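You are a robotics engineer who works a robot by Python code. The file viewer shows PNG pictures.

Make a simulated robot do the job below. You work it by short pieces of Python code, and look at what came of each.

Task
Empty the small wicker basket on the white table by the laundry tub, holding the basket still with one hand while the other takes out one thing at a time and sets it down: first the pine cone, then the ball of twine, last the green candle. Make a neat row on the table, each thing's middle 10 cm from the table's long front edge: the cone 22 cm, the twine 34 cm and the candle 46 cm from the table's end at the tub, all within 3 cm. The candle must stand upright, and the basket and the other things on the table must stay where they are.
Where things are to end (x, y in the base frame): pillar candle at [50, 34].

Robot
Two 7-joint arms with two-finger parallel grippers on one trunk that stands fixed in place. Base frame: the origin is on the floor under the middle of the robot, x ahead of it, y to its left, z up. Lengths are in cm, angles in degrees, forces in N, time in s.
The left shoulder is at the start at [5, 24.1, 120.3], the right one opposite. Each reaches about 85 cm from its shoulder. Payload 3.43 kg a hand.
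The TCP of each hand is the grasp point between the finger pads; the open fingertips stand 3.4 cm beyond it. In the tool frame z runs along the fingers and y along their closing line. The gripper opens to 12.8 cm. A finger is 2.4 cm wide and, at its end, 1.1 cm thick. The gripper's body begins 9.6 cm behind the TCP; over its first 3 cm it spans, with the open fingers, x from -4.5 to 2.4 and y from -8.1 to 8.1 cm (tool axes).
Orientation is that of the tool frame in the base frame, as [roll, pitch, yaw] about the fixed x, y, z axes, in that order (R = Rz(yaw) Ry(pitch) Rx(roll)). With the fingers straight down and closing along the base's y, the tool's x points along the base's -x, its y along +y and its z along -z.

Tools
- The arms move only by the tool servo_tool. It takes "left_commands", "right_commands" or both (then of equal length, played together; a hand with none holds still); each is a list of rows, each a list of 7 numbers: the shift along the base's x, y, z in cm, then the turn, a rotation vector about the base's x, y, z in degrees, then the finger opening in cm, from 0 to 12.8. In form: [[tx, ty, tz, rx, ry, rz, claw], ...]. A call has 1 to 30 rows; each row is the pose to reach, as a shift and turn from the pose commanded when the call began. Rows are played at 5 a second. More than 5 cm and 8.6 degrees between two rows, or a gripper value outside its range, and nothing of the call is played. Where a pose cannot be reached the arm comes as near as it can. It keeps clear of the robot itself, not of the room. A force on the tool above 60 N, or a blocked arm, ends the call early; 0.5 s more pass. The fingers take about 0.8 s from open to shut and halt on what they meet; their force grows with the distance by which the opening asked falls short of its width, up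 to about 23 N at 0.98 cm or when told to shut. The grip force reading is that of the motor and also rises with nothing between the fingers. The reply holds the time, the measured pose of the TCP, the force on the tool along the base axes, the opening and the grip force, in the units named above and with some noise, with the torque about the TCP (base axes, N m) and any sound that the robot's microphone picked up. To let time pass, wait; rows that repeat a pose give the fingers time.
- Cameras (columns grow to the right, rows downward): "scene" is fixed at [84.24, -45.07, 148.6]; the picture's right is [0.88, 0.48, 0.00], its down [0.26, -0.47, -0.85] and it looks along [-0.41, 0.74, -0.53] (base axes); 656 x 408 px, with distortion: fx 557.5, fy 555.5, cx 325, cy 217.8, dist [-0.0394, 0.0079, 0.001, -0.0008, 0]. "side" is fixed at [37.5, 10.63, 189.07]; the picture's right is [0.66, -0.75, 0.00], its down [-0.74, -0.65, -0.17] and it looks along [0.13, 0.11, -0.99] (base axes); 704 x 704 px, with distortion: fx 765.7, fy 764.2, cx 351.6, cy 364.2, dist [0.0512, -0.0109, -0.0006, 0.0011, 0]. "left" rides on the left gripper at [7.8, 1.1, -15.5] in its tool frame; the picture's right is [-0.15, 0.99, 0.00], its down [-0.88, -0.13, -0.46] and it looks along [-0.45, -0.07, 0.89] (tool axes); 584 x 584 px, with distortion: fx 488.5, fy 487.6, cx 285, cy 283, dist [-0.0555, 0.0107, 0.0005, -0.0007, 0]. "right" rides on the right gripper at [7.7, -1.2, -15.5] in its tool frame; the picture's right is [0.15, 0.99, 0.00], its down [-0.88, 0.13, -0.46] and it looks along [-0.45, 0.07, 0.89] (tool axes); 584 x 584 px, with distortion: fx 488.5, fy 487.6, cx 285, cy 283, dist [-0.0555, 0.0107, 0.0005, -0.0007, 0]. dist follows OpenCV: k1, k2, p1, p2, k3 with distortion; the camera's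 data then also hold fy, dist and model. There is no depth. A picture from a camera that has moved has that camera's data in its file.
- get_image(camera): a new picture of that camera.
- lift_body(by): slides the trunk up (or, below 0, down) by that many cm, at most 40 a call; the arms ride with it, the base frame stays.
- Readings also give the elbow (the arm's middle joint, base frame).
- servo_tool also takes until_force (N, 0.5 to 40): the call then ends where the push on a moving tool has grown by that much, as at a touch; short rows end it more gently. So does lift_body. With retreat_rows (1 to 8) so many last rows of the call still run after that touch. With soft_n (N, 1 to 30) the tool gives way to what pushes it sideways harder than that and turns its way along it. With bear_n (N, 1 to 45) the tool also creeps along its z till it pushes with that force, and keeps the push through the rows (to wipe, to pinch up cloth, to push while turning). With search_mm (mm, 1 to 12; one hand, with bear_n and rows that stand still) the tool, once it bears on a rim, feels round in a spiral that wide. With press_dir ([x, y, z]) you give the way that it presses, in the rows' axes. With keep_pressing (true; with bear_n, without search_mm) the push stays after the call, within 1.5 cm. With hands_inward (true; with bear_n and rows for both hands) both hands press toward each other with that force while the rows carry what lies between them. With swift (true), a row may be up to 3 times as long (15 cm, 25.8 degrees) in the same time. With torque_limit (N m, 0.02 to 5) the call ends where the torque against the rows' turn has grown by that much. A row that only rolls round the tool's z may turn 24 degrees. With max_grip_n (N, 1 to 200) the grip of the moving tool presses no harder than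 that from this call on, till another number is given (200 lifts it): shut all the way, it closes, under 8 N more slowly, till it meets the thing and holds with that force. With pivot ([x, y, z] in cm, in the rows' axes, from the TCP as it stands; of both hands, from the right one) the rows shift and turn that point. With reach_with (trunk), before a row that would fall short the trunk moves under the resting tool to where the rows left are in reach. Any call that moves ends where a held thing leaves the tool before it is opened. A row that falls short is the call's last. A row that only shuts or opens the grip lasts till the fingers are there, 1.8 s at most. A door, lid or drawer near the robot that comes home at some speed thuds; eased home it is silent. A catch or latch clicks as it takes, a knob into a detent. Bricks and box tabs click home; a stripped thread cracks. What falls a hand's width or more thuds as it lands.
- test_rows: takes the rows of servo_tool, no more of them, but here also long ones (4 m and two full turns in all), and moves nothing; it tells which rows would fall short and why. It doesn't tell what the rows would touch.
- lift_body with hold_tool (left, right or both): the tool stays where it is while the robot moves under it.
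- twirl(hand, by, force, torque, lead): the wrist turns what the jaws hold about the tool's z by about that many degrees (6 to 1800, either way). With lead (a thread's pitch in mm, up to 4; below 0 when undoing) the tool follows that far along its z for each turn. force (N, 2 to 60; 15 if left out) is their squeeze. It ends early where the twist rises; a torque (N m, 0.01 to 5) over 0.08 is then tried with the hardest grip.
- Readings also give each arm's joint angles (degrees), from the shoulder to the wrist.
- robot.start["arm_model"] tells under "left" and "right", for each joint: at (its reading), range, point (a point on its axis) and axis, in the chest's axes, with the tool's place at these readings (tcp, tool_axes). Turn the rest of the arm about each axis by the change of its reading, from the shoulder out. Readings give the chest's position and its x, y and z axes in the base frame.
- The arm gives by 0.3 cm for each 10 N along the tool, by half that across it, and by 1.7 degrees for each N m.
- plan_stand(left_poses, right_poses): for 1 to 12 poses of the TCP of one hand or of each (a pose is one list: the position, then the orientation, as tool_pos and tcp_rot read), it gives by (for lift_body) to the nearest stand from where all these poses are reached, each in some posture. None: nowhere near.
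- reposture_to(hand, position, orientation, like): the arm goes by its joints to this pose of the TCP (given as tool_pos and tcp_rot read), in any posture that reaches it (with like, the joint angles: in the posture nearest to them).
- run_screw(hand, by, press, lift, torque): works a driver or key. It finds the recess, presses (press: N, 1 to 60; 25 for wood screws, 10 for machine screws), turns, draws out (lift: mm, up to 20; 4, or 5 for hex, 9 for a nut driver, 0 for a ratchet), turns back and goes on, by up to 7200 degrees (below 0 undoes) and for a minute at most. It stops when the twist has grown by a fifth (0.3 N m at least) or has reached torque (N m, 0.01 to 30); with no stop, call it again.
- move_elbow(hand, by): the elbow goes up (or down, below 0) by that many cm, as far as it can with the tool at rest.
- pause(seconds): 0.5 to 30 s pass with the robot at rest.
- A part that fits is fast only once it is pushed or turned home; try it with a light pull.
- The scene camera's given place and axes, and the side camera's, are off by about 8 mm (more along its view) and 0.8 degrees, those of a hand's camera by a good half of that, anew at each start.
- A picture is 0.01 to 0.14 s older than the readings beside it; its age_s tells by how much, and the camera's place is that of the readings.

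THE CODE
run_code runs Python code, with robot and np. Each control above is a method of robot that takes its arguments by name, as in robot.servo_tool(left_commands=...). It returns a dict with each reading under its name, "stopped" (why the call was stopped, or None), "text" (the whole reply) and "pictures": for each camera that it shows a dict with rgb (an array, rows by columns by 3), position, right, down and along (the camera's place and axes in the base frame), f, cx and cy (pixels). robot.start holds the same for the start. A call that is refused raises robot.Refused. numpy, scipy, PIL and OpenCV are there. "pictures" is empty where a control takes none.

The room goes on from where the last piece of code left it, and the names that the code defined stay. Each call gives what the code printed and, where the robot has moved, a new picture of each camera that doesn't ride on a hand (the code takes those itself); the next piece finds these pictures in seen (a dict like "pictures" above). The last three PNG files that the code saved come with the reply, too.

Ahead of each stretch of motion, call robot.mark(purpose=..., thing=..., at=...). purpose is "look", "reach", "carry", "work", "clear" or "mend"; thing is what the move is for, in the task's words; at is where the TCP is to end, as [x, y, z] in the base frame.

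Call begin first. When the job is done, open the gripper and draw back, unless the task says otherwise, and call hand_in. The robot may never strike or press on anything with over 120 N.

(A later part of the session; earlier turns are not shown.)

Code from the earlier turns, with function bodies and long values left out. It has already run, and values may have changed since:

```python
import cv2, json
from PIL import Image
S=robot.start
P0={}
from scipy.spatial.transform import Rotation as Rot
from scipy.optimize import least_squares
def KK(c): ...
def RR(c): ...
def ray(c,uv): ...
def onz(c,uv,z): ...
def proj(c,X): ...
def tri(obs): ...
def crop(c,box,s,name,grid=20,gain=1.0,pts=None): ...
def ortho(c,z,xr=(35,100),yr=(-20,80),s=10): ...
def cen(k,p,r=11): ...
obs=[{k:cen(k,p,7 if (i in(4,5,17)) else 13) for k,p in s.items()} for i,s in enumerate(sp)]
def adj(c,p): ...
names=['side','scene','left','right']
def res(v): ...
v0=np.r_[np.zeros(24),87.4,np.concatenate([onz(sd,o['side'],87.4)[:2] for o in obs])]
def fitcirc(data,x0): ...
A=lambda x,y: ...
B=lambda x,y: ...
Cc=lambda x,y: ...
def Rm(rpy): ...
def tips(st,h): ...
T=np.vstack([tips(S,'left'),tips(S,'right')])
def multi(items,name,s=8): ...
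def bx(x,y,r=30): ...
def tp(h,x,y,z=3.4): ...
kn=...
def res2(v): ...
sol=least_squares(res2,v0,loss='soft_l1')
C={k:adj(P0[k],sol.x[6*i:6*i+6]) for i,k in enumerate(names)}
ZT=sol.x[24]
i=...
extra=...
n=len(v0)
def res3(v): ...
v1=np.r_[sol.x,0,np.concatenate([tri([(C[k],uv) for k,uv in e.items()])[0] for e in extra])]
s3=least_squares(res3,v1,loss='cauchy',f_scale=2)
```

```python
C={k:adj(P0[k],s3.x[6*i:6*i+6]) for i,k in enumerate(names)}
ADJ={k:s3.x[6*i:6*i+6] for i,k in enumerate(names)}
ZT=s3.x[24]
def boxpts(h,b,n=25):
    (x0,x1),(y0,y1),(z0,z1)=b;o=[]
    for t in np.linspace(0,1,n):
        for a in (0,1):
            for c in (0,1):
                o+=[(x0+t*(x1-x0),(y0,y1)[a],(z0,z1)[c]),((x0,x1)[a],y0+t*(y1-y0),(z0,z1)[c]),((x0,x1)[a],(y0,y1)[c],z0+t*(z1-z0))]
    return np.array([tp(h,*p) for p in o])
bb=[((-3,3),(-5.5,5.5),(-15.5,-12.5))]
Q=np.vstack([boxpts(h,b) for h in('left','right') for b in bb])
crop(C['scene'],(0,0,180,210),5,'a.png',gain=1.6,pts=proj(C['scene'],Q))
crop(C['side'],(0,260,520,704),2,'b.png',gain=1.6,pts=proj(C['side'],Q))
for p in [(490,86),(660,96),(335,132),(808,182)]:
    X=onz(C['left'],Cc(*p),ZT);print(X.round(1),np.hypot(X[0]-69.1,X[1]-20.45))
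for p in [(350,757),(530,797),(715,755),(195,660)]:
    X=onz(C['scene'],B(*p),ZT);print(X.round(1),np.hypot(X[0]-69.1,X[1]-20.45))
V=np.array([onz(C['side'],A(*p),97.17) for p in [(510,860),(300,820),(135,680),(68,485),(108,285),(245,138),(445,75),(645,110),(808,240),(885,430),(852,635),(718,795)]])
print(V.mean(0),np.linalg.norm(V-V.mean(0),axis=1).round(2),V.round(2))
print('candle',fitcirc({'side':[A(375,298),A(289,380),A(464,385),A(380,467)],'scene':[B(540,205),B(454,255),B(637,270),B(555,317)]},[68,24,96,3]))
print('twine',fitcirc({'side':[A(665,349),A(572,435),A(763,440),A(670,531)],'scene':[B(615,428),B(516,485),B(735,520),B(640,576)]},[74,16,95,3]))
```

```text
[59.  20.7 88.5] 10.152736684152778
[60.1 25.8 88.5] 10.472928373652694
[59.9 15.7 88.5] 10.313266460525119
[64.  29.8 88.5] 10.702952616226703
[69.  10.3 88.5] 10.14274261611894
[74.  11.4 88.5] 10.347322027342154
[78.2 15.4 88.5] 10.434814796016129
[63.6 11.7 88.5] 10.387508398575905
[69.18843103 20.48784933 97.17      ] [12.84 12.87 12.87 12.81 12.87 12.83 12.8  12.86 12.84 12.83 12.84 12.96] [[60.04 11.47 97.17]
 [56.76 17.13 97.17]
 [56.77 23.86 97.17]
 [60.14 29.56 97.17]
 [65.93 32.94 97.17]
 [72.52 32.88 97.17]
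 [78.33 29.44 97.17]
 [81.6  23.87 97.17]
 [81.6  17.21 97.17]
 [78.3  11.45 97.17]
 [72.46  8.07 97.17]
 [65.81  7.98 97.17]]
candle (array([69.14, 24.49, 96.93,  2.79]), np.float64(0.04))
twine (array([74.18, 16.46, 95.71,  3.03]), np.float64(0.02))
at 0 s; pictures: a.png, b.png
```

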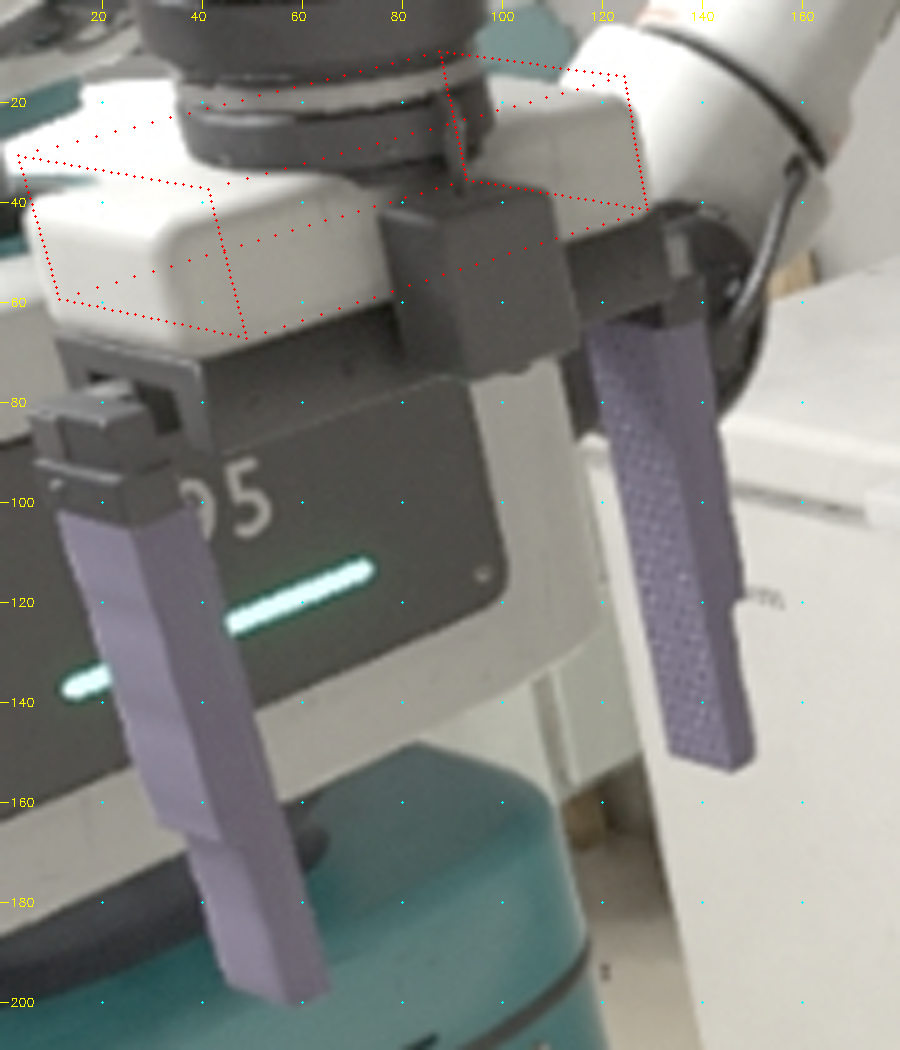

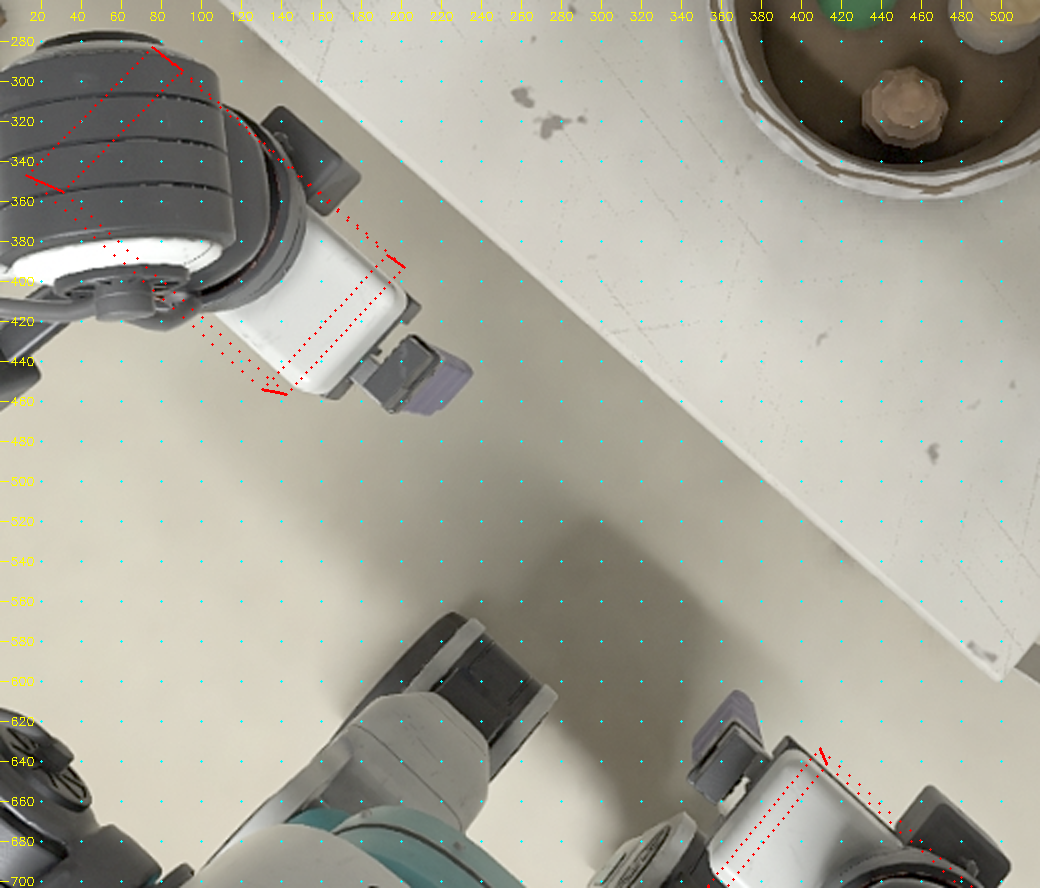

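```python
BC=np.array([69.17,20.48]); ZR=97.1; ZT=88.35
CONE=np.array([64.1,16.48]); TW=np.array([74.18,16.46]); CA=np.array([69.14,24.49])
u=lambda a:np.array([np.cos(np.radians(a)),np.sin(np.radians(a)),0.]); EZ=np.array([0,0,1.])
sn=lambda a:np.sin(np.radians(a)); cs=lambda a:np.cos(np.radians(a))
def gR(cam,tilt,side=0):
    # cam: heading of tool +x; tilt>0 leans the wrist toward that heading; side leans it toward tool +y
    x=u(cam); z=-EZ; y=np.cross(z,x); R=np.c_[x,y,z]
    return R@Rot.from_euler('x',side,degrees=True).as_matrix()@Rot.from_euler('y',-tilt,degrees=True).as_matrix()
def rimpose(a,beta,out=17,flip=False,depth=1.7):
    n=u(a); t=u(a-90); up=cs(out)*EZ+sn(out)*n
    z=-(cs(beta)*up+sn(beta)*t); x=cs(beta)*t-sn(beta)*up
    if flip:x=-x
    R=np.c_[x,np.cross(z,x),z]
    top=np.r_[BC,ZR]+12.4*n
    tip=top-depth*up-t*(1.9*sn(beta))
    return tip-3.4*z,R
def boxes(h,o):
    s=1 if h=='left' else -1
    b=[((-2.5,2.5),(-6.2,6.2),(-15,-9.6)),((-4.5,-2.4),(-1.4,1.4),(-14.7,-10.3)),((2.4,10.6),(-2.8+s*1.1,2.8+s*1.1),(-19.5,-13.8)),((-3.8,3.8),(-3.8,3.8),(-28,-15))]
    for g in(-1,1):
        b+=[((-1.2,1.2),tuple(sorted((g*o/2,g*(o/2+1.1)))),(0,3.4)),((-1.2,1.2),tuple(sorted((g*o/2,g*(o/2+1.7)))),(-11,0))]
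    return np.array(b)
_c={}
def hpts(h,o):
    if (h,o) not in _c:
        P=[]
        for b in boxes(h,o):
            g=[np.linspace(a,c,max(2,int((c-a)/1.0)+1)) for a,c in b]
            G=np.stack(np.meshgrid(*g,indexing='ij'),-1).reshape(-1,3)
            m=(np.isclose(G,b[:,0])|np.isclose(G,b[:,1])).sum(1)>=2
            P.append(G[m])
        _c[h,o]=np.vstack(P)
    return _c[h,o]
def sdf(P,h,o,p,R):
    Q=(P-p)@R; b=boxes(h,o); c=b.mean(2); e=(b[:,:,1]-b[:,:,0])/2
    d=np.abs(Q[:,None]-c)-e
    return (np.linalg.norm(np.maximum(d,0),axis=2)+np.minimum(d.max(2),0)).min(1)
SH={'left':np.array([5,24.1,120.3]),'right':np.array([5,-24.1,120.3])}
wr=lambda p,R:p-23.6*R[:,2]
def fore(h,p,R):
    w=wr(p,R); d=SH[h]-w; d/=np.linalg.norm(d); return w+np.outer(np.arange(0,30,2),d)
def clr(pl,Rl,ol,pr,Rr,orr=0.6):
    a=sdf(hpts('left',ol)@Rl.T+pl,'right',orr,pr,Rr).min(); b=sdf(hpts('right',orr)@Rr.T+pr,'left',ol,pl,Rl).min()
    c=sdf(fore('right',pr,Rr),'left',ol,pl,Rl).min()-4.5; d=sdf(fore('left',pl,Rl),'right',orr,pr,Rr).min()-4.5
    return min(a,b,c,d)
N12=np.array([u(a)[:2] for a in range(0,360,30)])
def dwall(P):
    r=((P[:,:2]-BC)@N12.T).max(1); q=np.c_[r-9.8,P[:,2]-ZT]; e=np.array([2.6,ZR-ZT]); t=np.clip(q@e/(e@e),0,1)
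    return np.linalg.norm(q-np.outer(t,e),axis=1)-0.3
def dcyl(P,c,r,zt):
    d=np.c_[np.linalg.norm(P[:,:2]-c,axis=1)-r,P[:,2]-zt]; return np.linalg.norm(np.maximum(d,0),axis=1)+np.minimum(d.max(1),0)
def env(h,p,R,o):
    P=hpts(h,o)@R.T+p
    return np.array([dwall(P).min(),dcyl(P,CONE,2.8,95.3).min(),dcyl(P,TW,3.45,95.7).min(),dcyl(P,CA,2.8,97).min(),P[:,2].min()-ZT-.5]).round(1)
reach=lambda h,p,R:np.linalg.norm(wr(p,R)-SH[h])
H=[]
for a in(-60,-90,-120):
    for be in range(0,80,10):
        p,R=rimpose(a,be,20)
        w=wr(p,R); rr=np.linalg.norm((w-SH['right'])[:2])
        if rr<60.5: H.append((a,be,p,R)); print(a,be,p.round(1),w.round(1),round(rr,1),round(reach('right',p,R),1),env('right',p,R,3.0))
G=np.r_[CONE,91.6]
for a,be,p,R in H:
    best=[]
    for cam in [25,35,45,55,65,205,215,225,235,245]:
        for tilt in range(-30,31,5):
            for side in (-8,0,8):
                Rl=gR(cam,tilt,side); pl=G-2*Rl[:,2]
                if reach('left',pl,Rl)>60.5: continue
                e=env('left',pl,Rl,7.2)
                if e[0]<0.2: continue
                best.append((round(clr(pl,Rl,7.2,p,R),1),cam,tilt,side,round(reach('left',pl,Rl),1),e[0]))
    best.sort(reverse=True); f=lambda l:[tuple(float(x) for x in b) for b in l]
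    print(a,be,f(best[:2]),f([b for b in best if b[3]==0][:1]),f([b for b in best if b[1]>180][:1]))
```

```text
-60 50 [74.5  9.  97.6] [ 61.4  -4.5 111.8] 59.7 60.3 [1.  7.1 0.  9.8 4.9]
-60 60 [74.2  9.1 97.1] [ 58.6  -4.6 108.2] 57.0 58.3 [ 0.8  6.7 -0.2  9.7  4.8]
-60 70 [74.1  9.2 96.6] [ 56.2  -4.3 104.2] 54.9 57.2 [-0.   6.1 -0.3  9.7  1.5]
-90 30 [68.4  7.7 98.3] [ 56.6   0.7 117.5] 57.3 57.3 [ 1.1  4.4  3.1 10.4  5.2]
-90 40 [68.2  7.8 97.9] [ 53.    1.6 114.9] 54.5 54.7 [ 1.   4.5  3.2 10.3  5. ]
-90 50 [68.   7.9 97.6] [ 49.9   2.7 111.8] 52.3 53.0 [ 1.   4.1  3.1 10.3  4.9]
-90 60 [67.9  8.1 97.1] [ 47.4   4.  108.2] 50.9 52.3 [ 0.8  3.7  2.9 10.3  4.8]
-90 70 [67.8  8.3 96.6] [ 45.6   5.5 104.2] 50.2 52.8 [-0.   3.1  2.7 10.2  1.5]
-120 0 [62.7  9.2 98.7] [ 58.6   2.2 120.9] 59.8 59.8 [ 1.1  1.3  6.4 10.1  5.8]
-120 10 [62.5  9.4 98.6] [ 54.9   4.5 120.5] 57.6 57.6 [ 1.1  1.2  6.4 10.   5.6]
-120 20 [62.3  9.6 98.5] [ 51.5   7.  119.3] 55.9 56.0 [ 1.1  1.2  6.3 10.   5.4]
-120 30 [62.1  9.7 98.3] [ 48.4   9.6 117.5] 54.9 55.0 [ 1.1  1.2  6.3 10.   5.2]
-120 40 [62.  10.  97.9] [ 45.8  12.2 114.9] 54.6 54.8 [ 1.   1.4  6.3 10.   5. ]
-120 50 [61.9 10.2 97.6] [ 43.6  14.7 111.8] 54.8 55.4 [1.  1.5 6.3 9.9 4.9]
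-120 60 [61.8 10.4 97.1] [ 42.1  17.1 108.2] 55.5 56.8 [0.8 1.4 6.2 9.7 4.8]
-120 70 [61.8 10.6 96.6] [ 41.3  19.3 104.2] 56.6 58.8 [-0.   1.1  6.   9.5  1.5]
-60 50 [(5.8, 235.0, -15.0, 8.0, 60.2, 0.3), (5.8, 55.0, 15.0, -8.0, 60.2, 0.3)] [(2.1, 235.0, 0.0, 0.0, 59.7, 0.4)] [(5.8, 235.0, -15.0, 8.0, 60.2, 0.3)]
-60 60 [(5.5, 235.0, -15.0, 8.0, 60.2, 0.3), (5.5, 55.0, 15.0, -8.0, 60.2, 0.3)] [(2.7, 55.0, 0.0, 0.0, 59.7, 0.4)] [(5.5, 235.0, -15.0, 8.0, 60.2, 0.3)]
-60 70 [(5.0, 235.0, -10.0, 8.0, 58.9, 0.3), (5.0, 235.0, -15.0, 8.0, 60.2, 0.3)] [(3.5, 55.0, 0.0, 0.0, 59.7, 0.4)] [(5.0, 235.0, -10.0, 8.0, 58.9, 0.3)]
-90 30 [(3.3, 55.0, 15.0, -8.0, 60.2, 0.3), (3.2, 55.0, 10.0, -8.0, 58.9, 0.3)] [(0.8, 55.0, 0.0, 0.0, 59.7, 0.4)] [(2.4, 215.0, -5.0, 8.0, 59.1, 1.0)]
-90 40 [(3.4, 55.0, 15.0, -8.0, 60.2, 0.3), (3.3, 55.0, 10.0, -8.0, 58.9, 0.3)] [(1.0, 55.0, 0.0, 0.0, 59.7, 0.4)] [(2.1, 205.0, -5.0, 8.0, 59.8, 0.4)]
-90 50 [(3.5, 55.0, 15.0, -8.0, 60.2, 0.3), (3.4, 55.0, 10.0, -8.0, 58.9, 0.3)] [(1.3, 35.0, 0.0, 0.0, 59.7, 0.9)] [(2.4, 205.0, -5.0, 8.0, 59.8, 0.4)]
-90 60 [(3.4, 55.0, 15.0, -8.0, 60.2, 0.3), (3.1, 55.0, 10.0, -8.0, 58.9, 0.3)] [(1.4, 55.0, 0.0, 0.0, 59.7, 0.4)] [(2.9, 235.0, -15.0, 8.0, 60.2, 0.3)]
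-90 70 [(3.0, 235.0, -15.0, 8.0, 60.2, 0.3), (3.0, 55.0, 15.0, -8.0, 60.2, 0.3)] [(1.6, 235.0, 0.0, 0.0, 59.7, 0.4)] [(3.0, 235.0, -15.0, 8.0, 60.2, 0.3)]
-120 0 [(3.8, 55.0, 15.0, -8.0, 60.2, 0.3), (3.3, 55.0, 10.0, -8.0, 58.9, 0.3)] [(0.4, 55.0, 0.0, 0.0, 59.7, 0.4)] [(1.9, 225.0, -5.0, 8.0, 58.4, 0.7)]
-120 10 [(3.9, 55.0, 15.0, -8.0, 60.2, 0.3), (2.9, 55.0, 10.0, -8.0, 58.9, 0.3)] [(0.4, 55.0, 0.0, 0.0, 59.7, 0.4)] [(1.2, 205.0, -5.0, 8.0, 59.8, 0.4)]
-120 20 [(3.9, 55.0, 15.0, -8.0, 60.2, 0.3), (2.9, 45.0, 10.0, -8.0, 59.9, 0.6)] [(0.4, 55.0, 0.0, 0.0, 59.7, 0.4)] [(-0.2, 205.0, 0.0, 8.0, 57.9, 0.5)]
-120 30 [(3.6, 55.0, 15.0, -8.0, 60.2, 0.3), (2.9, 45.0, 10.0, -8.0, 59.9, 0.6)] [(-0.7, 55.0, 0.0, 0.0, 59.7, 0.4)] [(-1.5, 235.0, -15.0, 8.0, 60.2, 0.3)]
-120 40 [(1.7, 55.0, 15.0, -8.0, 60.2, 0.3), (0.6, 55.0, 10.0, -8.0, 58.9, 0.3)] [(-2.6, 235.0, 0.0, 0.0, 59.7, 0.4)] [(-1.4, 235.0, -15.0, 8.0, 60.2, 0.3)]
-120 50 [(0.9, 55.0, 15.0, -8.0, 60.2, 0.3), (0.3, 45.0, 10.0, -8.0, 59.9, 0.6)] [(-2.4, 235.0, 0.0, 0.0, 59.7, 0.4)] [(-0.2, 235.0, -15.0, 8.0, 60.2, 0.3)]
-120 60 [(0.9, 235.0, -15.0, 8.0, 60.2, 0.3), (0.9, 55.0, 15.0, -8.0, 60.2, 0.3)] [(-0.5, 235.0, 10.0, 0.0, 57.8, 0.5)] [(0.9, 235.0, -15.0, 8.0, 60.2, 0.3)]
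-120 70 [(2.9, 235.0, -15.0, 8.0, 60.2, 0.3), (2.9, 55.0, 15.0, -8.0, 60.2, 0.3)] [(1.5, 225.0, 0.0, 0.0, 59.7, 0.8)] [(2.9, 235.0, -15.0, 8.0, 60.2, 0.3)]
at 0 s; pictures: none, as the robot has not moved
```

```python
Rz=lambda a:Rot.from_euler('z',a,degrees=True).as_matrix()
for be,fl in[(25,False),(25,True),(35,False),(35,True)]:
    p,R=rimpose(-90,be,20,fl)
    print('HOLD',be,fl,round(reach('right',p,R),1))
    for cam,tilt,side in[(45,15,-12),(50,18,-12),(225,-15,12),(230,-18,12),(215,-10,13)]:
        Rl=gR(cam,tilt,side); pl=np.r_[CONE,91.4]-2*Rl[:,2]
        o=[]
        for yaw in(-30,0,30,60):
            R2=Rz(yaw)@Rl;p2=np.array([50,10,91])-2*R2[:,2]
            o.append(round(float(min(clr(p2+[0,0,h],R2,8,p,R) for h in(0,4,8))),1))
        print(cam,tilt,side,'reach',round(reach('left',pl,Rl),1),env('left',pl,Rl,7.4),[round(float(clr(pl+[0,0,h],Rl,7.4,p,R)),1) for h in(0,5,10)],'place',o)
    for c,z,op,L_ in[(TW,92.6,8.6,[(322,-32),(328,-30),(315,-35)]),(CA,93.6,8,[(0,-18),(340,-20)])]:
      for cam,tilt in L_:
        Rl=gR(cam,tilt); pl=np.r_[c,z]-2*Rl[:,2]
        print(cam,tilt,'reach',round(reach('left',pl,Rl),1),env('left',pl,Rl,op),[round(float(clr(pl+[0,0,h],Rl,op,p,R)),1) for h in(0,5,10)])
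```

```text
HOLD 25 False 58.9
45 15 -12 reach 60.3 [ 0.5  0.2  2.1  4.  -0.1] [3.2, 2.9, 3.1] place [-0.0, 0.9, 3.0, 4.2]
50 18 -12 reach 60.5 [ 0.3  0.2  1.7  4.2 -0.1] [3.3, 2.8, 3.3] place [0.2, 1.5, 3.6, 4.7]
225 -15 12 reach 60.3 [ 0.5  0.2  2.1  4.  -0.1] [3.2, 2.9, 3.1] place [-0.0, 0.9, 3.0, 1.6]
230 -18 12 reach 60.5 [ 0.3  0.2  1.7  4.2 -0.1] [3.3, 2.8, 3.3] place [0.2, 1.5, 3.6, 1.5]
215 -10 13 reach 59.6 [ 0.9  0.2  3.1  3.7 -0.1] [3.2, 2.9, 2.9] place [0.2, 0.5, 1.8, 1.8]
322 -32 reach 58.8 [0.8 1.7 0.9 1.8 1.9] [2.1, 1.8, 3.4]
328 -30 reach 58.6 [0.5 2.5 0.9 1.6 1.9] [1.7, 1.9, 3.3]
315 -35 reach 59.2 [0.5 1.  0.9 2.1 1.9] [2.4, 1.8, 3.6]
0 -18 reach 56.3 [1.4 1.2 1.1 1.2 3. ] [7.5, 7.6, 8.5]
340 -20 reach 56.1 [1.4 0.8 2.5 1.2 3. ] [8.9, 9.0, 9.1]
HOLD 25 True 58.9
45 15 -12 reach 60.3 [ 0.5  0.2  2.1  4.  -0.1] [3.2, 2.9, 3.1] place [1.5, 4.1, 5.4, 6.9]
50 18 -12 reach 60.5 [ 0.3  0.2  1.7  4.2 -0.1] [3.3, 2.8, 3.3] place [2.1, 4.5, 5.9, 7.7]
225 -15 12 reach 60.3 [ 0.5  0.2  2.1  4.  -0.1] [3.2, 2.9, 3.1] place [2.2, 4.1, 4.7, 2.4]
230 -18 12 reach 60.5 [ 0.3  0.2  1.7  4.2 -0.1] [3.3, 2.8, 3.3] place [2.1, 4.5, 4.9, 3.0]
215 -10 13 reach 59.6 [ 0.9  0.2  3.1  3.7 -0.1] [3.2, 2.9, 2.9] place [2.5, 3.9, 5.0, 1.8]
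322 -32 reach 58.8 [0.8 1.7 0.9 1.8 1.9] [2.1, 1.8, 3.4]
328 -30 reach 58.6 [0.5 2.5 0.9 1.6 1.9] [1.7, 1.9, 3.3]
315 -35 reach 59.2 [0.5 1.  0.9 2.1 1.9] [2.4, 1.8, 3.6]
0 -18 reach 56.3 [1.4 1.2 1.1 1.2 3. ] [7.5, 7.6, 8.5]
340 -20 reach 56.1 [1.4 0.8 2.5 1.2 3. ] [8.9, 9.0, 9.1]
HOLD 35 False 55.9
45 15 -12 reach 60.3 [ 0.5  0.2  2.1  4.  -0.1] [3.3, 2.7, 3.1] place [-0.9, -0.2, 1.8, 2.4]
50 18 -12 reach 60.5 [ 0.3  0.2  1.7  4.2 -0.1] [3.4, 2.8, 3.3] place [-1.0, 0.3, 2.3, 2.8]
225 -15 12 reach 60.3 [ 0.5  0.2  2.1  4.  -0.1] [3.3, 2.7, 3.1] place [-0.9, -0.2, 1.6, 0.0]
230 -18 12 reach 60.5 [ 0.3  0.2  1.7  4.2 -0.1] [3.4, 2.8, 3.3] place [-1.0, 0.3, 1.5, 0.2]
215 -10 13 reach 59.6 [ 0.9  0.2  3.1  3.7 -0.1] [3.3, 2.7, 2.8] place [-1.1, -0.7, 0.8, -0.6]
322 -32 reach 58.8 [0.8 1.7 0.9 1.8 1.9] [1.9, 1.7, 3.6]
328 -30 reach 58.6 [0.5 2.5 0.9 1.6 1.9] [1.7, 1.9, 3.5]
315 -35 reach 59.2 [0.5 1.  0.9 2.1 1.9] [2.2, 1.8, 3.7]
0 -18 reach 56.3 [1.4 1.2 1.1 1.2 3. ] [7.1, 7.5, 8.5]
340 -20 reach 56.1 [1.4 0.8 2.5 1.2 3. ] [8.9, 9.0, 9.1]
HOLD 35 True 55.9
45 15 -12 reach 60.3 [ 0.5  0.2  2.1  4.  -0.1] [3.3, 2.7, 3.1] place [0.3, 1.7, 3.0, 4.8]
50 18 -12 reach 60.5 [ 0.3  0.2  1.7  4.2 -0.1] [3.4, 2.8, 3.3] place [-0.2, 2.0, 3.8, 5.4]
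225 -15 12 reach 60.3 [ 0.5  0.2  2.1  4.  -0.1] [3.3, 2.7, 3.1] place [0.3, 1.7, 2.4, 0.0]
230 -18 12 reach 60.5 [ 0.3  0.2  1.7  4.2 -0.1] [3.4, 2.8, 3.3] place [-0.2, 2.0, 2.8, 0.2]
215 -10 13 reach 59.6 [ 0.9  0.2  3.1  3.7 -0.1] [3.3, 2.7, 2.8] place [0.1, 1.8, 2.0, -0.6]
322 -32 reach 58.8 [0.8 1.7 0.9 1.8 1.9] [1.9, 1.7, 3.6]
328 -30 reach 58.6 [0.5 2.5 0.9 1.6 1.9] [1.7, 1.9, 3.5]
315 -35 reach 59.2 [0.5 1.  0.9 2.1 1.9] [2.2, 1.8, 3.7]
0 -18 reach 56.3 [1.4 1.2 1.1 1.2 3. ] [7.1, 7.5, 8.5]
340 -20 reach 56.1 [1.4 0.8 2.5 1.2 3. ] [8.9, 9.0, 9.1]
at 0 s; pictures: none, as the robot has not moved
```

```python
cmd={h:[np.array(S[h+'_tool_pos'],float),Rm(S[h+'_tcp_rot']),12.8] for h in('left','right')}
def row(h,p,R,o):
    return [float(v) for v in np.r_[p-cmd[h][0],Rot.from_matrix(R@cmd[h][1].T).as_rotvec(degrees=True),o]]
def test(Ls=None,Rs=None):
    kw={}
    if Ls and Rs:
        n=max(len(Ls),len(Rs)); Ls=Ls+[Ls[-1]]*(n-len(Ls)); Rs=Rs+[Rs[-1]]*(n-len(Rs))
    if Ls: kw['left_commands']=[row('left',*k) for k in Ls]
    if Rs: kw['right_commands']=[row('right',*k) for k in Rs]
    r=robot.test_rows(**kw); print(r['text']); return r
up=lambda k,h,o=None:(k[0]+[0,0,h],k[1],k[2] if o is None else o)
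def gp(c,z,R,o): return (np.r_[c,z]-2*R[:,2],R,o)
pH,RH=rimpose(-90,27,20,True)
Rs=[(np.array([42,-4,118.]),gR(120,0),8),(np.array([52,-2,114.]),gR(60,-12),5),(pH+[0,0,8],RH,3),(pH,RH,0.6)]
r=test(None,Rs); print(r.keys())
pH2,RH2=rimpose(-90,27,20,False)
Rs2=[(pH2+[0,0,8],RH2,3),(pH2,RH2,0.6)]
test(None,Rs2)
def seq(Rc,yaw):
    k1=gp(CONE,91.6,Rc,7.4); k2=gp([50,10],91,Rz(yaw)@Rc,7.4)
    Rt=gR(320,-33); k3=gp(TW,92.6,Rt,8.6); k4=gp([50,22],92,Rt,8.6)
    Rk=gR(340,-20); k5=gp(CA,93.6,Rk,8); k6=gp([50,34],93,Rk,8)
    return [up(k1,11),k1,up(k1,11),up(k2,11),k2,up(k2,11),up(k3,11),k3,up(k3,11),up(k4,11),k4,up(k4,11),up(k5,11),k5,up(k5,11),up(k6,11),k6]
print('A');test([(np.array([45,26,115.]),gR(200,0),8)]*3+seq(gR(225,-15,12),25),Rs)
print('B');test([(np.array([40,28,120.]),gR(240,0),8),(np.array([45,26,115.]),gR(300,0),8),(np.array([52,26,112.]),gR(360,0),8)]+seq(gR(45,15,-12),25),Rs)
```

```text
right hand would fall short: row 3, 4 (row 3: the arm would meet the robot's body; short by 11.7 cm and 168.0 degrees; another posture of the arm reaches the last pose; with reach_with the robot looks for a place from which the rows are in reach)
dict_keys(['stopped', 'text', 'right hand would fall short', 'pictures'])
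every row is in reach
A
left hand would fall short: row 4, 5, 6, 7, 8, 10, 11, 12, 13, 16, 17, 18 (row 4: joint 1, 2 at its end (1 is at the shoulder); short by 10.6 cm and 13.0 degrees; another posture of the arm reaches the last pose; with reach_with the robot looks for a place from which the rows are in reach)
right hand would fall short: row 3, 4, 5, 6, 7, 8, 9, 10, 11, 12, 13, 14, 15, 16, 17, 18, 19, 20 (row 3: the arm would meet the robot's body; short by 11.7 cm and 168.0 degrees; another posture of the arm reaches the last pose; with reach_with the robot looks for a place from which the rows are in reach)
B
left hand would fall short: row 4, 5, 6, 7, 8, 9, 10, 11, 12, 13, 16, 17, 18 (row 4: joint 1, 2, 7 at its end (1 is at the shoulder); short by 5.8 cm and 107.0 degrees; another posture of the arm reaches the last pose; with reach_with the robot looks for a place from which the rows are in reach)
right hand would fall short: row 3, 4, 5, 6, 7, 8, 9, 10, 11, 12, 13, 14, 15, 16, 17, 18, 19, 20 (row 3: the arm would meet the robot's body; short by 11.7 cm and 168.0 degrees; another posture of the arm reaches the last pose; with reach_with the robot looks for a place from which the rows are in reach)
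at 0 s; pictures: scene, side
```

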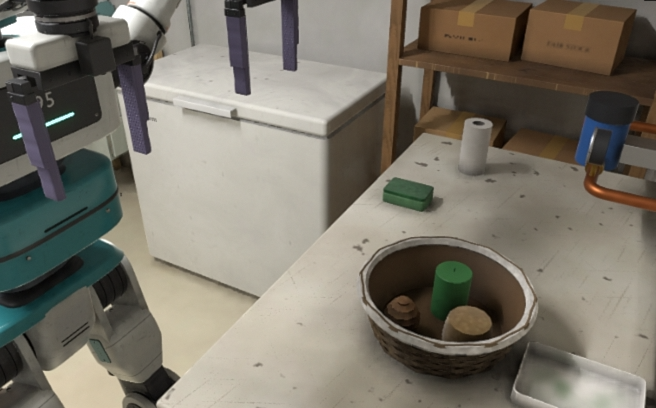

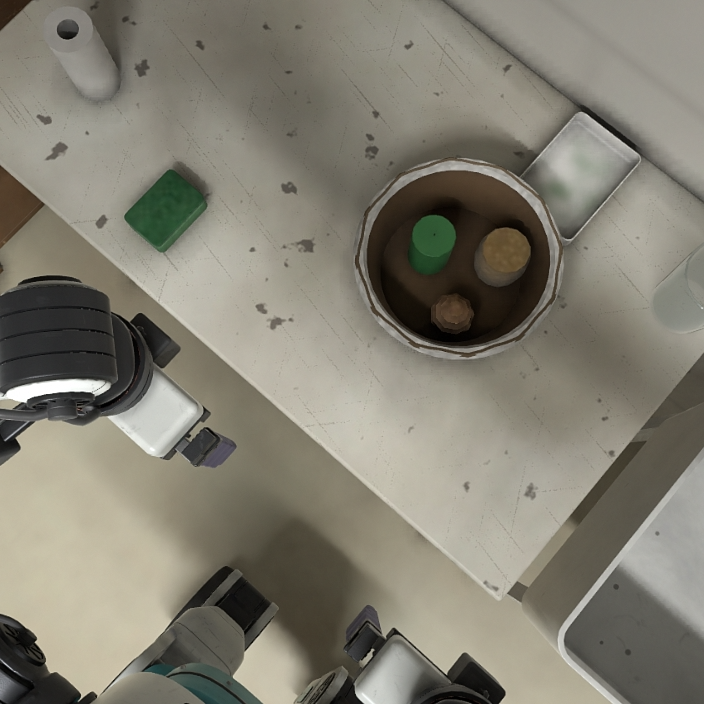

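```python
AM=S['arm_model']; CH=np.array(S['chest position'])
def fk(h,q,ch=None):
    ch=CH if ch is None else ch
    m=AM[h]; R=np.eye(3); t=np.zeros(3); pts=[]
    for i in range(7):
        a=np.array(m['axis'][i]); a/=np.linalg.norm(a); p=np.array(m['point'][i]); pts.append(R@p+t+ch)
        Ri=cv2.Rodrigues(a*np.radians(q[i]-m['at'][i]))[0]; t=t+R@(p-Ri@p); R=R@Ri
    return R@np.array(m['tcp'])+t+ch, R@np.array(m['tool_axes']).T, np.array(pts)
def ik(h,p,R,q0,w=0.003,ch=None):
    lo,hi=np.array(AM[h]['range']).T
    def f(q):
        pp,Rr,_=fk(h,q,ch); return np.r_[pp-p,0.4*Rot.from_matrix(Rr@R.T).as_rotvec(degrees=True),w*(q-q0)]
    s=least_squares(f,np.clip(q0,lo+1,hi-1),bounds=(lo,hi)); return s.x,np.abs(s.fun[:6]).max()
np.set_printoptions(suppress=True,linewidth=160)
for q in([90,20,-70,50,-60,80,0],[90,20,70,50,60,80,0],[90,20,-70,50,60,80,0],[90,20,70,50,-60,80,0]):
    p,R,P=fk('left',q); print(q,p.round(),R[:,2].round(2),R[:,0].round(2),P[3].round(),P[5].round())
rng=np.random.default_rng(0)
def many(h,k,n=25):
    lo,hi=np.array(AM[h]['range']).T
    o=[]
    for i in range(n):
        q,e=ik(h,k[0],k[1],rng.uniform(lo,hi),w=0.0003)
        if e<.1:o.append(q)
    for q in sorted(o,key=lambda q:(q[5]>0,q[2])): print(q.round(),fk(h,q)[2][3].round())
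print('L');many('left',up(gp(CONE,91.6,gR(45,15,-12),7.4),11))
print('R');many('right',(pH,RH))
```

```text
[90, 20, -70, 50, -60, 80, 0] [ 61.   3. 113.] [-0.01 -0.76 -0.65] [ 0.86 -0.33  0.38] [ 35.  33. 121.] [ 61.  21. 128.]
[90, 20, 70, 50, 60, 80, 0] [ 34.  77. 113.] [-0.49  0.58 -0.65] [0.45 0.81 0.38] [ 33.  37. 121.] [ 46.  63. 128.]
[90, 20, -70, 50, 60, 80, 0] [ 56.  16. 151.] [-0.2  -0.21  0.96] [ 0.9  -0.43  0.1 ] [ 35.  33. 121.] [ 61.  21. 128.]
[90, 20, 70, 50, -60, 80, 0] [ 39.  64. 151.] [-0.29  0.03  0.96] [0.42 0.9  0.1 ] [ 33.  37. 121.] [ 46.  63. 128.]
L
[  86.    5.  -22.   23.   43. -107. -127.] [ 36.  26. 120.]
[  85.    4.  -16.   23.   37. -108. -128.] [ 36.  26. 120.]
[  99.  -10.  105.   23.  -87.  -99. -147.] [ 35.  20. 125.]
[ 106.   -6.  147.   23. -128.  -91. -144.] [ 35.  22. 127.]
[ 106.    7. -147.   23.  -14.   87.   48.] [ 35.  27. 127.]
[ 106.    7. -147.   23.  -14.   87.   48.] [ 35.  27. 127.]
[ 97.  12. -95.  23. -65.  93.  56.] [ 35.  29. 124.]
[ 96.  12. -90.  23. -70.  94.  56.] [ 36.  29. 124.]
[  85.    1.   -0.   23. -159.  109.   49.] [ 36.  25. 119.]
[ 90.  -9.  54.  23. 142. 108.  38.] [ 36.  21. 121.]
[ 92. -10.  67.  23. 130. 106.  36.] [ 36.  21. 122.]
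[106.  -6. 147.  23.  52.  91.  36.] [ 35.  22. 127.]
R
[  94.   -5. -107.   43.   98.  -49. -126.] [ 36. -19. 122.]
[  84.   -4.  -81.   43.   72.  -60. -127.] [ 36. -20. 118.]
[ 91.  -4. -98.  43. -92.  53.  55.] [ 36. -20. 120.]
[ 90.  -4. -96.  43. -95.  54.  54.] [ 36. -20. 120.]
[  87.   -4.  -90.   43. -100.   56.   54.] [ 36. -20. 119.]
[  81.   -5.  -73.   43. -116.   63.   52.] [ 35. -20. 116.]
[  66.  -18.  -22.   43. -164.   76.   35.] [ 32. -14. 110.]
[  66.  -18.  -22.   43. -164.   76.   35.] [ 32. -14. 110.]
at 0 s; pictures: none, as the robot has not moved
```

```python
from scipy.spatial.transform import Slerp
def yawpath(p0,R0,p1,R1,yaw,n,o0,o1):
    # turn by 'yaw' about z while blending in the rest of the rotation
    rest=Rot.from_matrix((Rz(yaw)@R0).T@R1).as_rotvec()
    return [(p0+(p1-p0)*t,Rz(yaw*t)@R0@Rot.from_rotvec(rest*t).as_matrix(),o0+(o1-o0)*t) for t in np.linspace(0,1,n+1)[1:]]
def yawpath2(p0,R0,p1,R1,yaw,ts,o0,o1):
    rest=Rot.from_matrix(R1@(Rz(yaw)@R0).T).as_rotvec()
    return [(p0+(p1-p0)*t,Rot.from_rotvec(rest*t).as_matrix()@Rz(yaw*t)@R0,o0+(o1-o0)*t) for t in ts]
for be in(23,27,32):
    p,R=rimpose(-90,be,20,True)
    W=yawpath2(cmd['right'][0],cmd['right'][1],p-8*R[:,2],R,-180,np.linspace(0,1,25)[1:],12.8,3)+[(p,R,3)]
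    print(be);test(None,W)
q0=np.array(S['left_joint angles']); q1=np.array([100,11,-110,30,-50,91,55.])
for t in np.linspace(0,1,9):
    p,R,P=fk('left',q0+t*(q1-q0)); print(p.round(),R[:,2].round(2),P[3].round())
```

```text
23
right hand would fall short: row 24 (row 24: the arm is stretched; short by 1.4 cm and 276.0 degrees; another posture of the arm reaches the last pose; with reach_with the robot looks for a place from which the rows are in reach)
27
right hand would fall short: row 24 (row 24: the arm is stretched; short by 1.4 cm and 259.0 degrees; another posture of the arm reaches the last pose; with reach_with the robot looks for a place from which the rows are in reach)
32
right hand would fall short: row 24 (row 24: the arm is stretched; short by 1.2 cm and 243.0 degrees; another posture of the arm reaches the last pose; with reach_with the robot looks for a place from which the rows are in reach)
[ 33.  29. 123.] [ 0. -0. -1.] [ 10.  47. 141.]
[ 35.  38. 123.] [ 0.11 -0.31 -0.94] [  6.  52. 134.]
[ 37.  43. 118.] [ 0.19 -0.57 -0.8 ] [  5.  55. 126.]
[ 41.  44. 111.] [ 0.19 -0.75 -0.63] [  8.  55. 119.]
[ 46.  39. 105.] [ 0.11 -0.86 -0.5 ] [ 14.  53. 113.]
[ 51.  31. 100.] [-0.04 -0.88 -0.47] [ 22.  49. 112.]
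[54. 22. 98.] [-0.19 -0.8  -0.56] [ 29.  43. 114.]
[57. 16. 98.] [-0.25 -0.61 -0.75] [ 34.  36. 118.]
[ 62.  14. 103.] [-0.12 -0.31 -0.94] [ 35.  28. 125.]
at 0 s; pictures: scene, side
```

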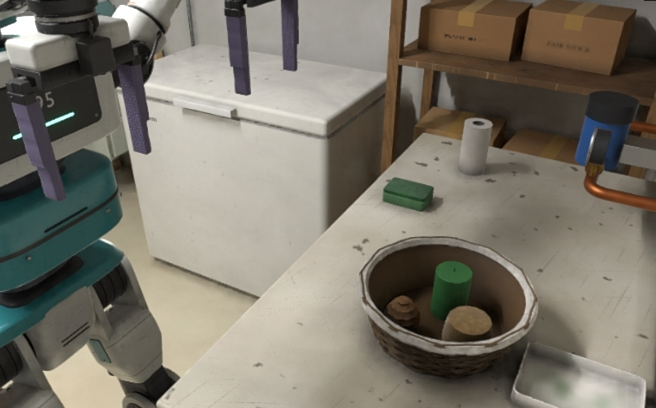

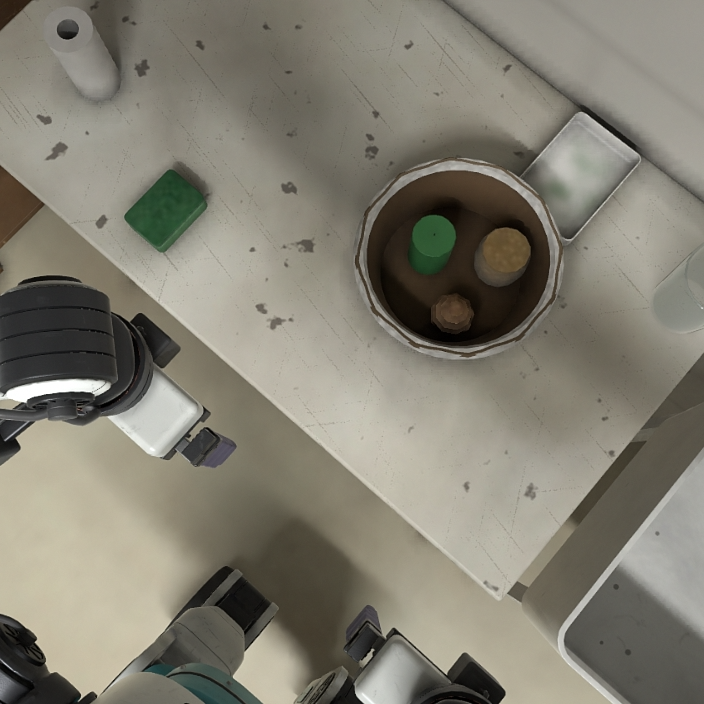

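```python
def rows(h,ks):
    o=[];prev=np.zeros(3)
    for k in ks:
        r=np.array(row(h,*k)); v=r[3:6]; a=np.linalg.norm(v)
        if a>1:
            v2=v*(a-360)/a
            if np.linalg.norm(v2-prev)<np.linalg.norm(v-prev): r[3:6]=v2
        prev=r[3:6].copy(); o.append([float(x) for x in r])
    return o
def kws(Ls,Rs):
    kw={}
    if Ls and Rs:
        n=max(len(Ls),len(Rs)); Ls=Ls+[Ls[-1]]*(n-len(Ls)); Rs=Rs+[Rs[-1]]*(n-len(Rs))
    if Ls: kw['left_commands']=rows('left',Ls)
    if Rs: kw['right_commands']=rows('right',Rs)
    return kw
def test(Ls=None,Rs=None):
    r=robot.test_rows(**kws(Ls,Rs)); print(r['text']); return r
def go(Ls=None,Rs=None,**kw):
    global last
    r=robot.servo_tool(**kws(Ls,Rs),**kw); last=r
    for h,ks in(('left',Ls),('right',Rs)):
        if ks:
            cmd[h]=[np.array(ks[-1][0],float),ks[-1][1],ks[-1][2]]
            if r['stopped']: cmd[h][:2]=[np.array(r[h+'_tool_pos']),Rm(r[h+'_tcp_rot'])]
    print('stopped:',r['stopped']);print(r['text']); return r
Rc=gR(45,15,-12)
p1=np.array([58.5,20,110.])
q,e=ik('left',p1,Rc,np.array([100,18,-100,40,-55,95,55.])); print(q.round(),e)
robot.mark(purpose='reach',thing='pine cone',at=p1.tolist())
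r=robot.reposture_to(hand='left',position=p1.tolist(),orientation=Rot.from_matrix(Rc).as_euler('xyz',degrees=True).tolist(),like=q.tolist())
print(r['text']); last=r
cmd['left']=[p1,Rc,12.8]
L1=robot.get_image(camera='left')['pictures']['left']; Image.fromarray(L1['rgb']).save('l.png')
```

```text
[ 108.   30. -101.   55.  -58.   91.   69.] 0.0011950309909281032
t: 4.6
left_tool_pos: [58.6, 20.1, 110.04]
left_tcp_rot: [167.7, 14.6, 42.1]
left_ft_force: [-0.3, 0.8, 0.7]
left_torque: [0.0, -0.02, 0.01]
left_opening: 12.79
left_gripper_force: 0.0
left_joint angles: [106.3, 30.4, -98.4, 55.1, -60.3, 92.0, 69.7]
left_elbow: [31.72, 38.22, 127.39]
right_tool_pos: [30.21, -4.03, 120.15]
right_tcp_rot: [179.9, 0.1, -180.0]
right_ft_force: [0.3, -0.1, 0.6]
right_torque: [0.0, 0.02, 0.01]
right_opening: 12.77
right_gripper_force: 0.2
right_joint angles: [117.2, 19.5, -72.6, 106.1, -56.7, 105.9, -84.4]
right_elbow: [31.36, -32.65, 134.42]
trunk travel left (down, up): [-37.4, 2.7]
chest position: [-0.07, 0.08, 120.32]
chest axes: [[1.0, 0.0, 0.0001], [0.0, 1.0, 0.0001], [-0.0001, -0.0001, 1.0]]
at 5 s; pictures: scene, side, l.png
```

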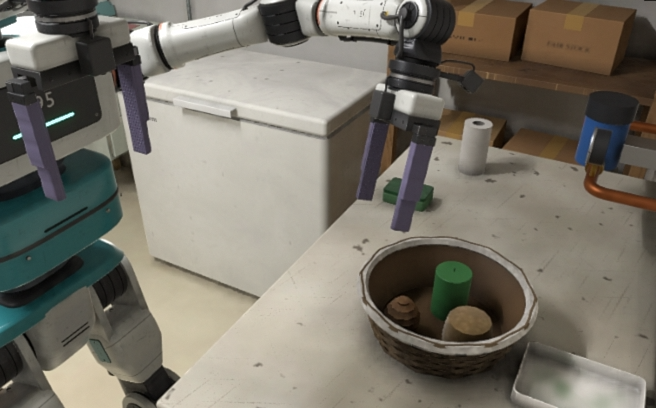

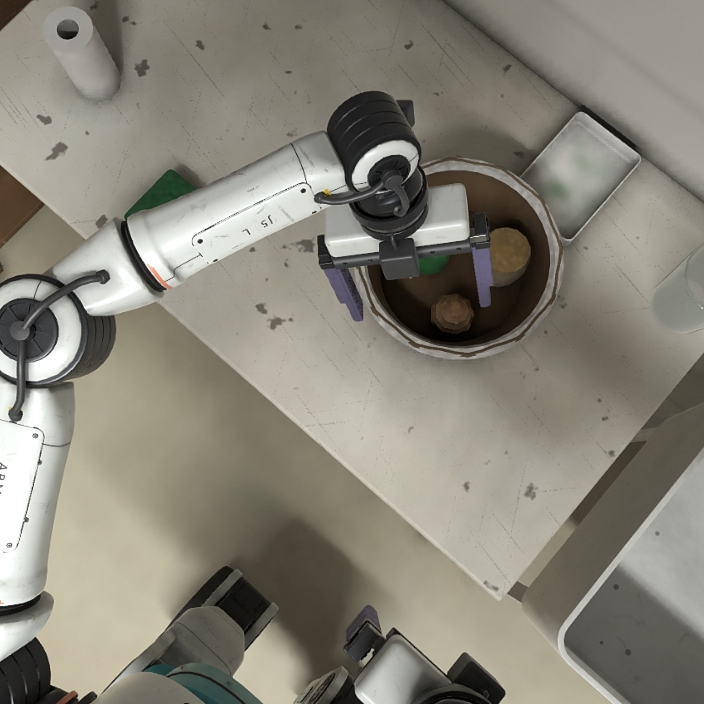

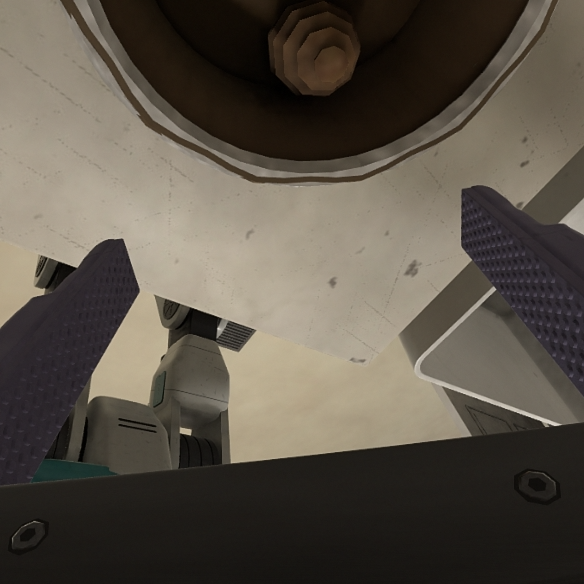

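```python
S1=last; P1=dict(seen); P1['left']=L1
def handadj(c,st,h,p):
    M=Rm(st[h+'_tcp_rot'])@Rm(S[h+'_tcp_rot']).T
    return adj(c,np.r_[M@p[:3],M@p[3:]])
c=handadj(L1,S1,'left',ADJ['left'])
X=np.vstack([V,[64.05,16.5,95.37]]+[[s3.x[25+2*j],s3.x[26+2*j],s3.x[24]] for j in(2,3,4,17)])
crop(c,(80,0,560,300),3,'a.png',gain=1.5,pts=proj(c,X))
T=tips(S1,'left')
sc1=adj(P1['scene'],ADJ['scene']); sd1=adj(P1['side'],ADJ['side'])
multi([(sc1,bx(366,192),proj(sc1,T)),(sc1,bx(402,222),proj(sc1,T)),(sd1,bx(355,312),proj(sd1,T)),(sd1,bx(486,298),proj(sd1,T))],'b.png')
pH,RH=rimpose(-90,27,20,True)
W=yawpath2(cmd['right'][0],cmd['right'][1],pH-8*RH[:,2],RH,-180,np.linspace(0,1,7)[1:],12.8,3)+[(pH,RH,0.6)]
test([tuple(cmd['left'])]*7+seq(Rc,30),W)
```

```text
every row is in reach
at 5 s; pictures: scene, side, a.png, t.png, b.png
```

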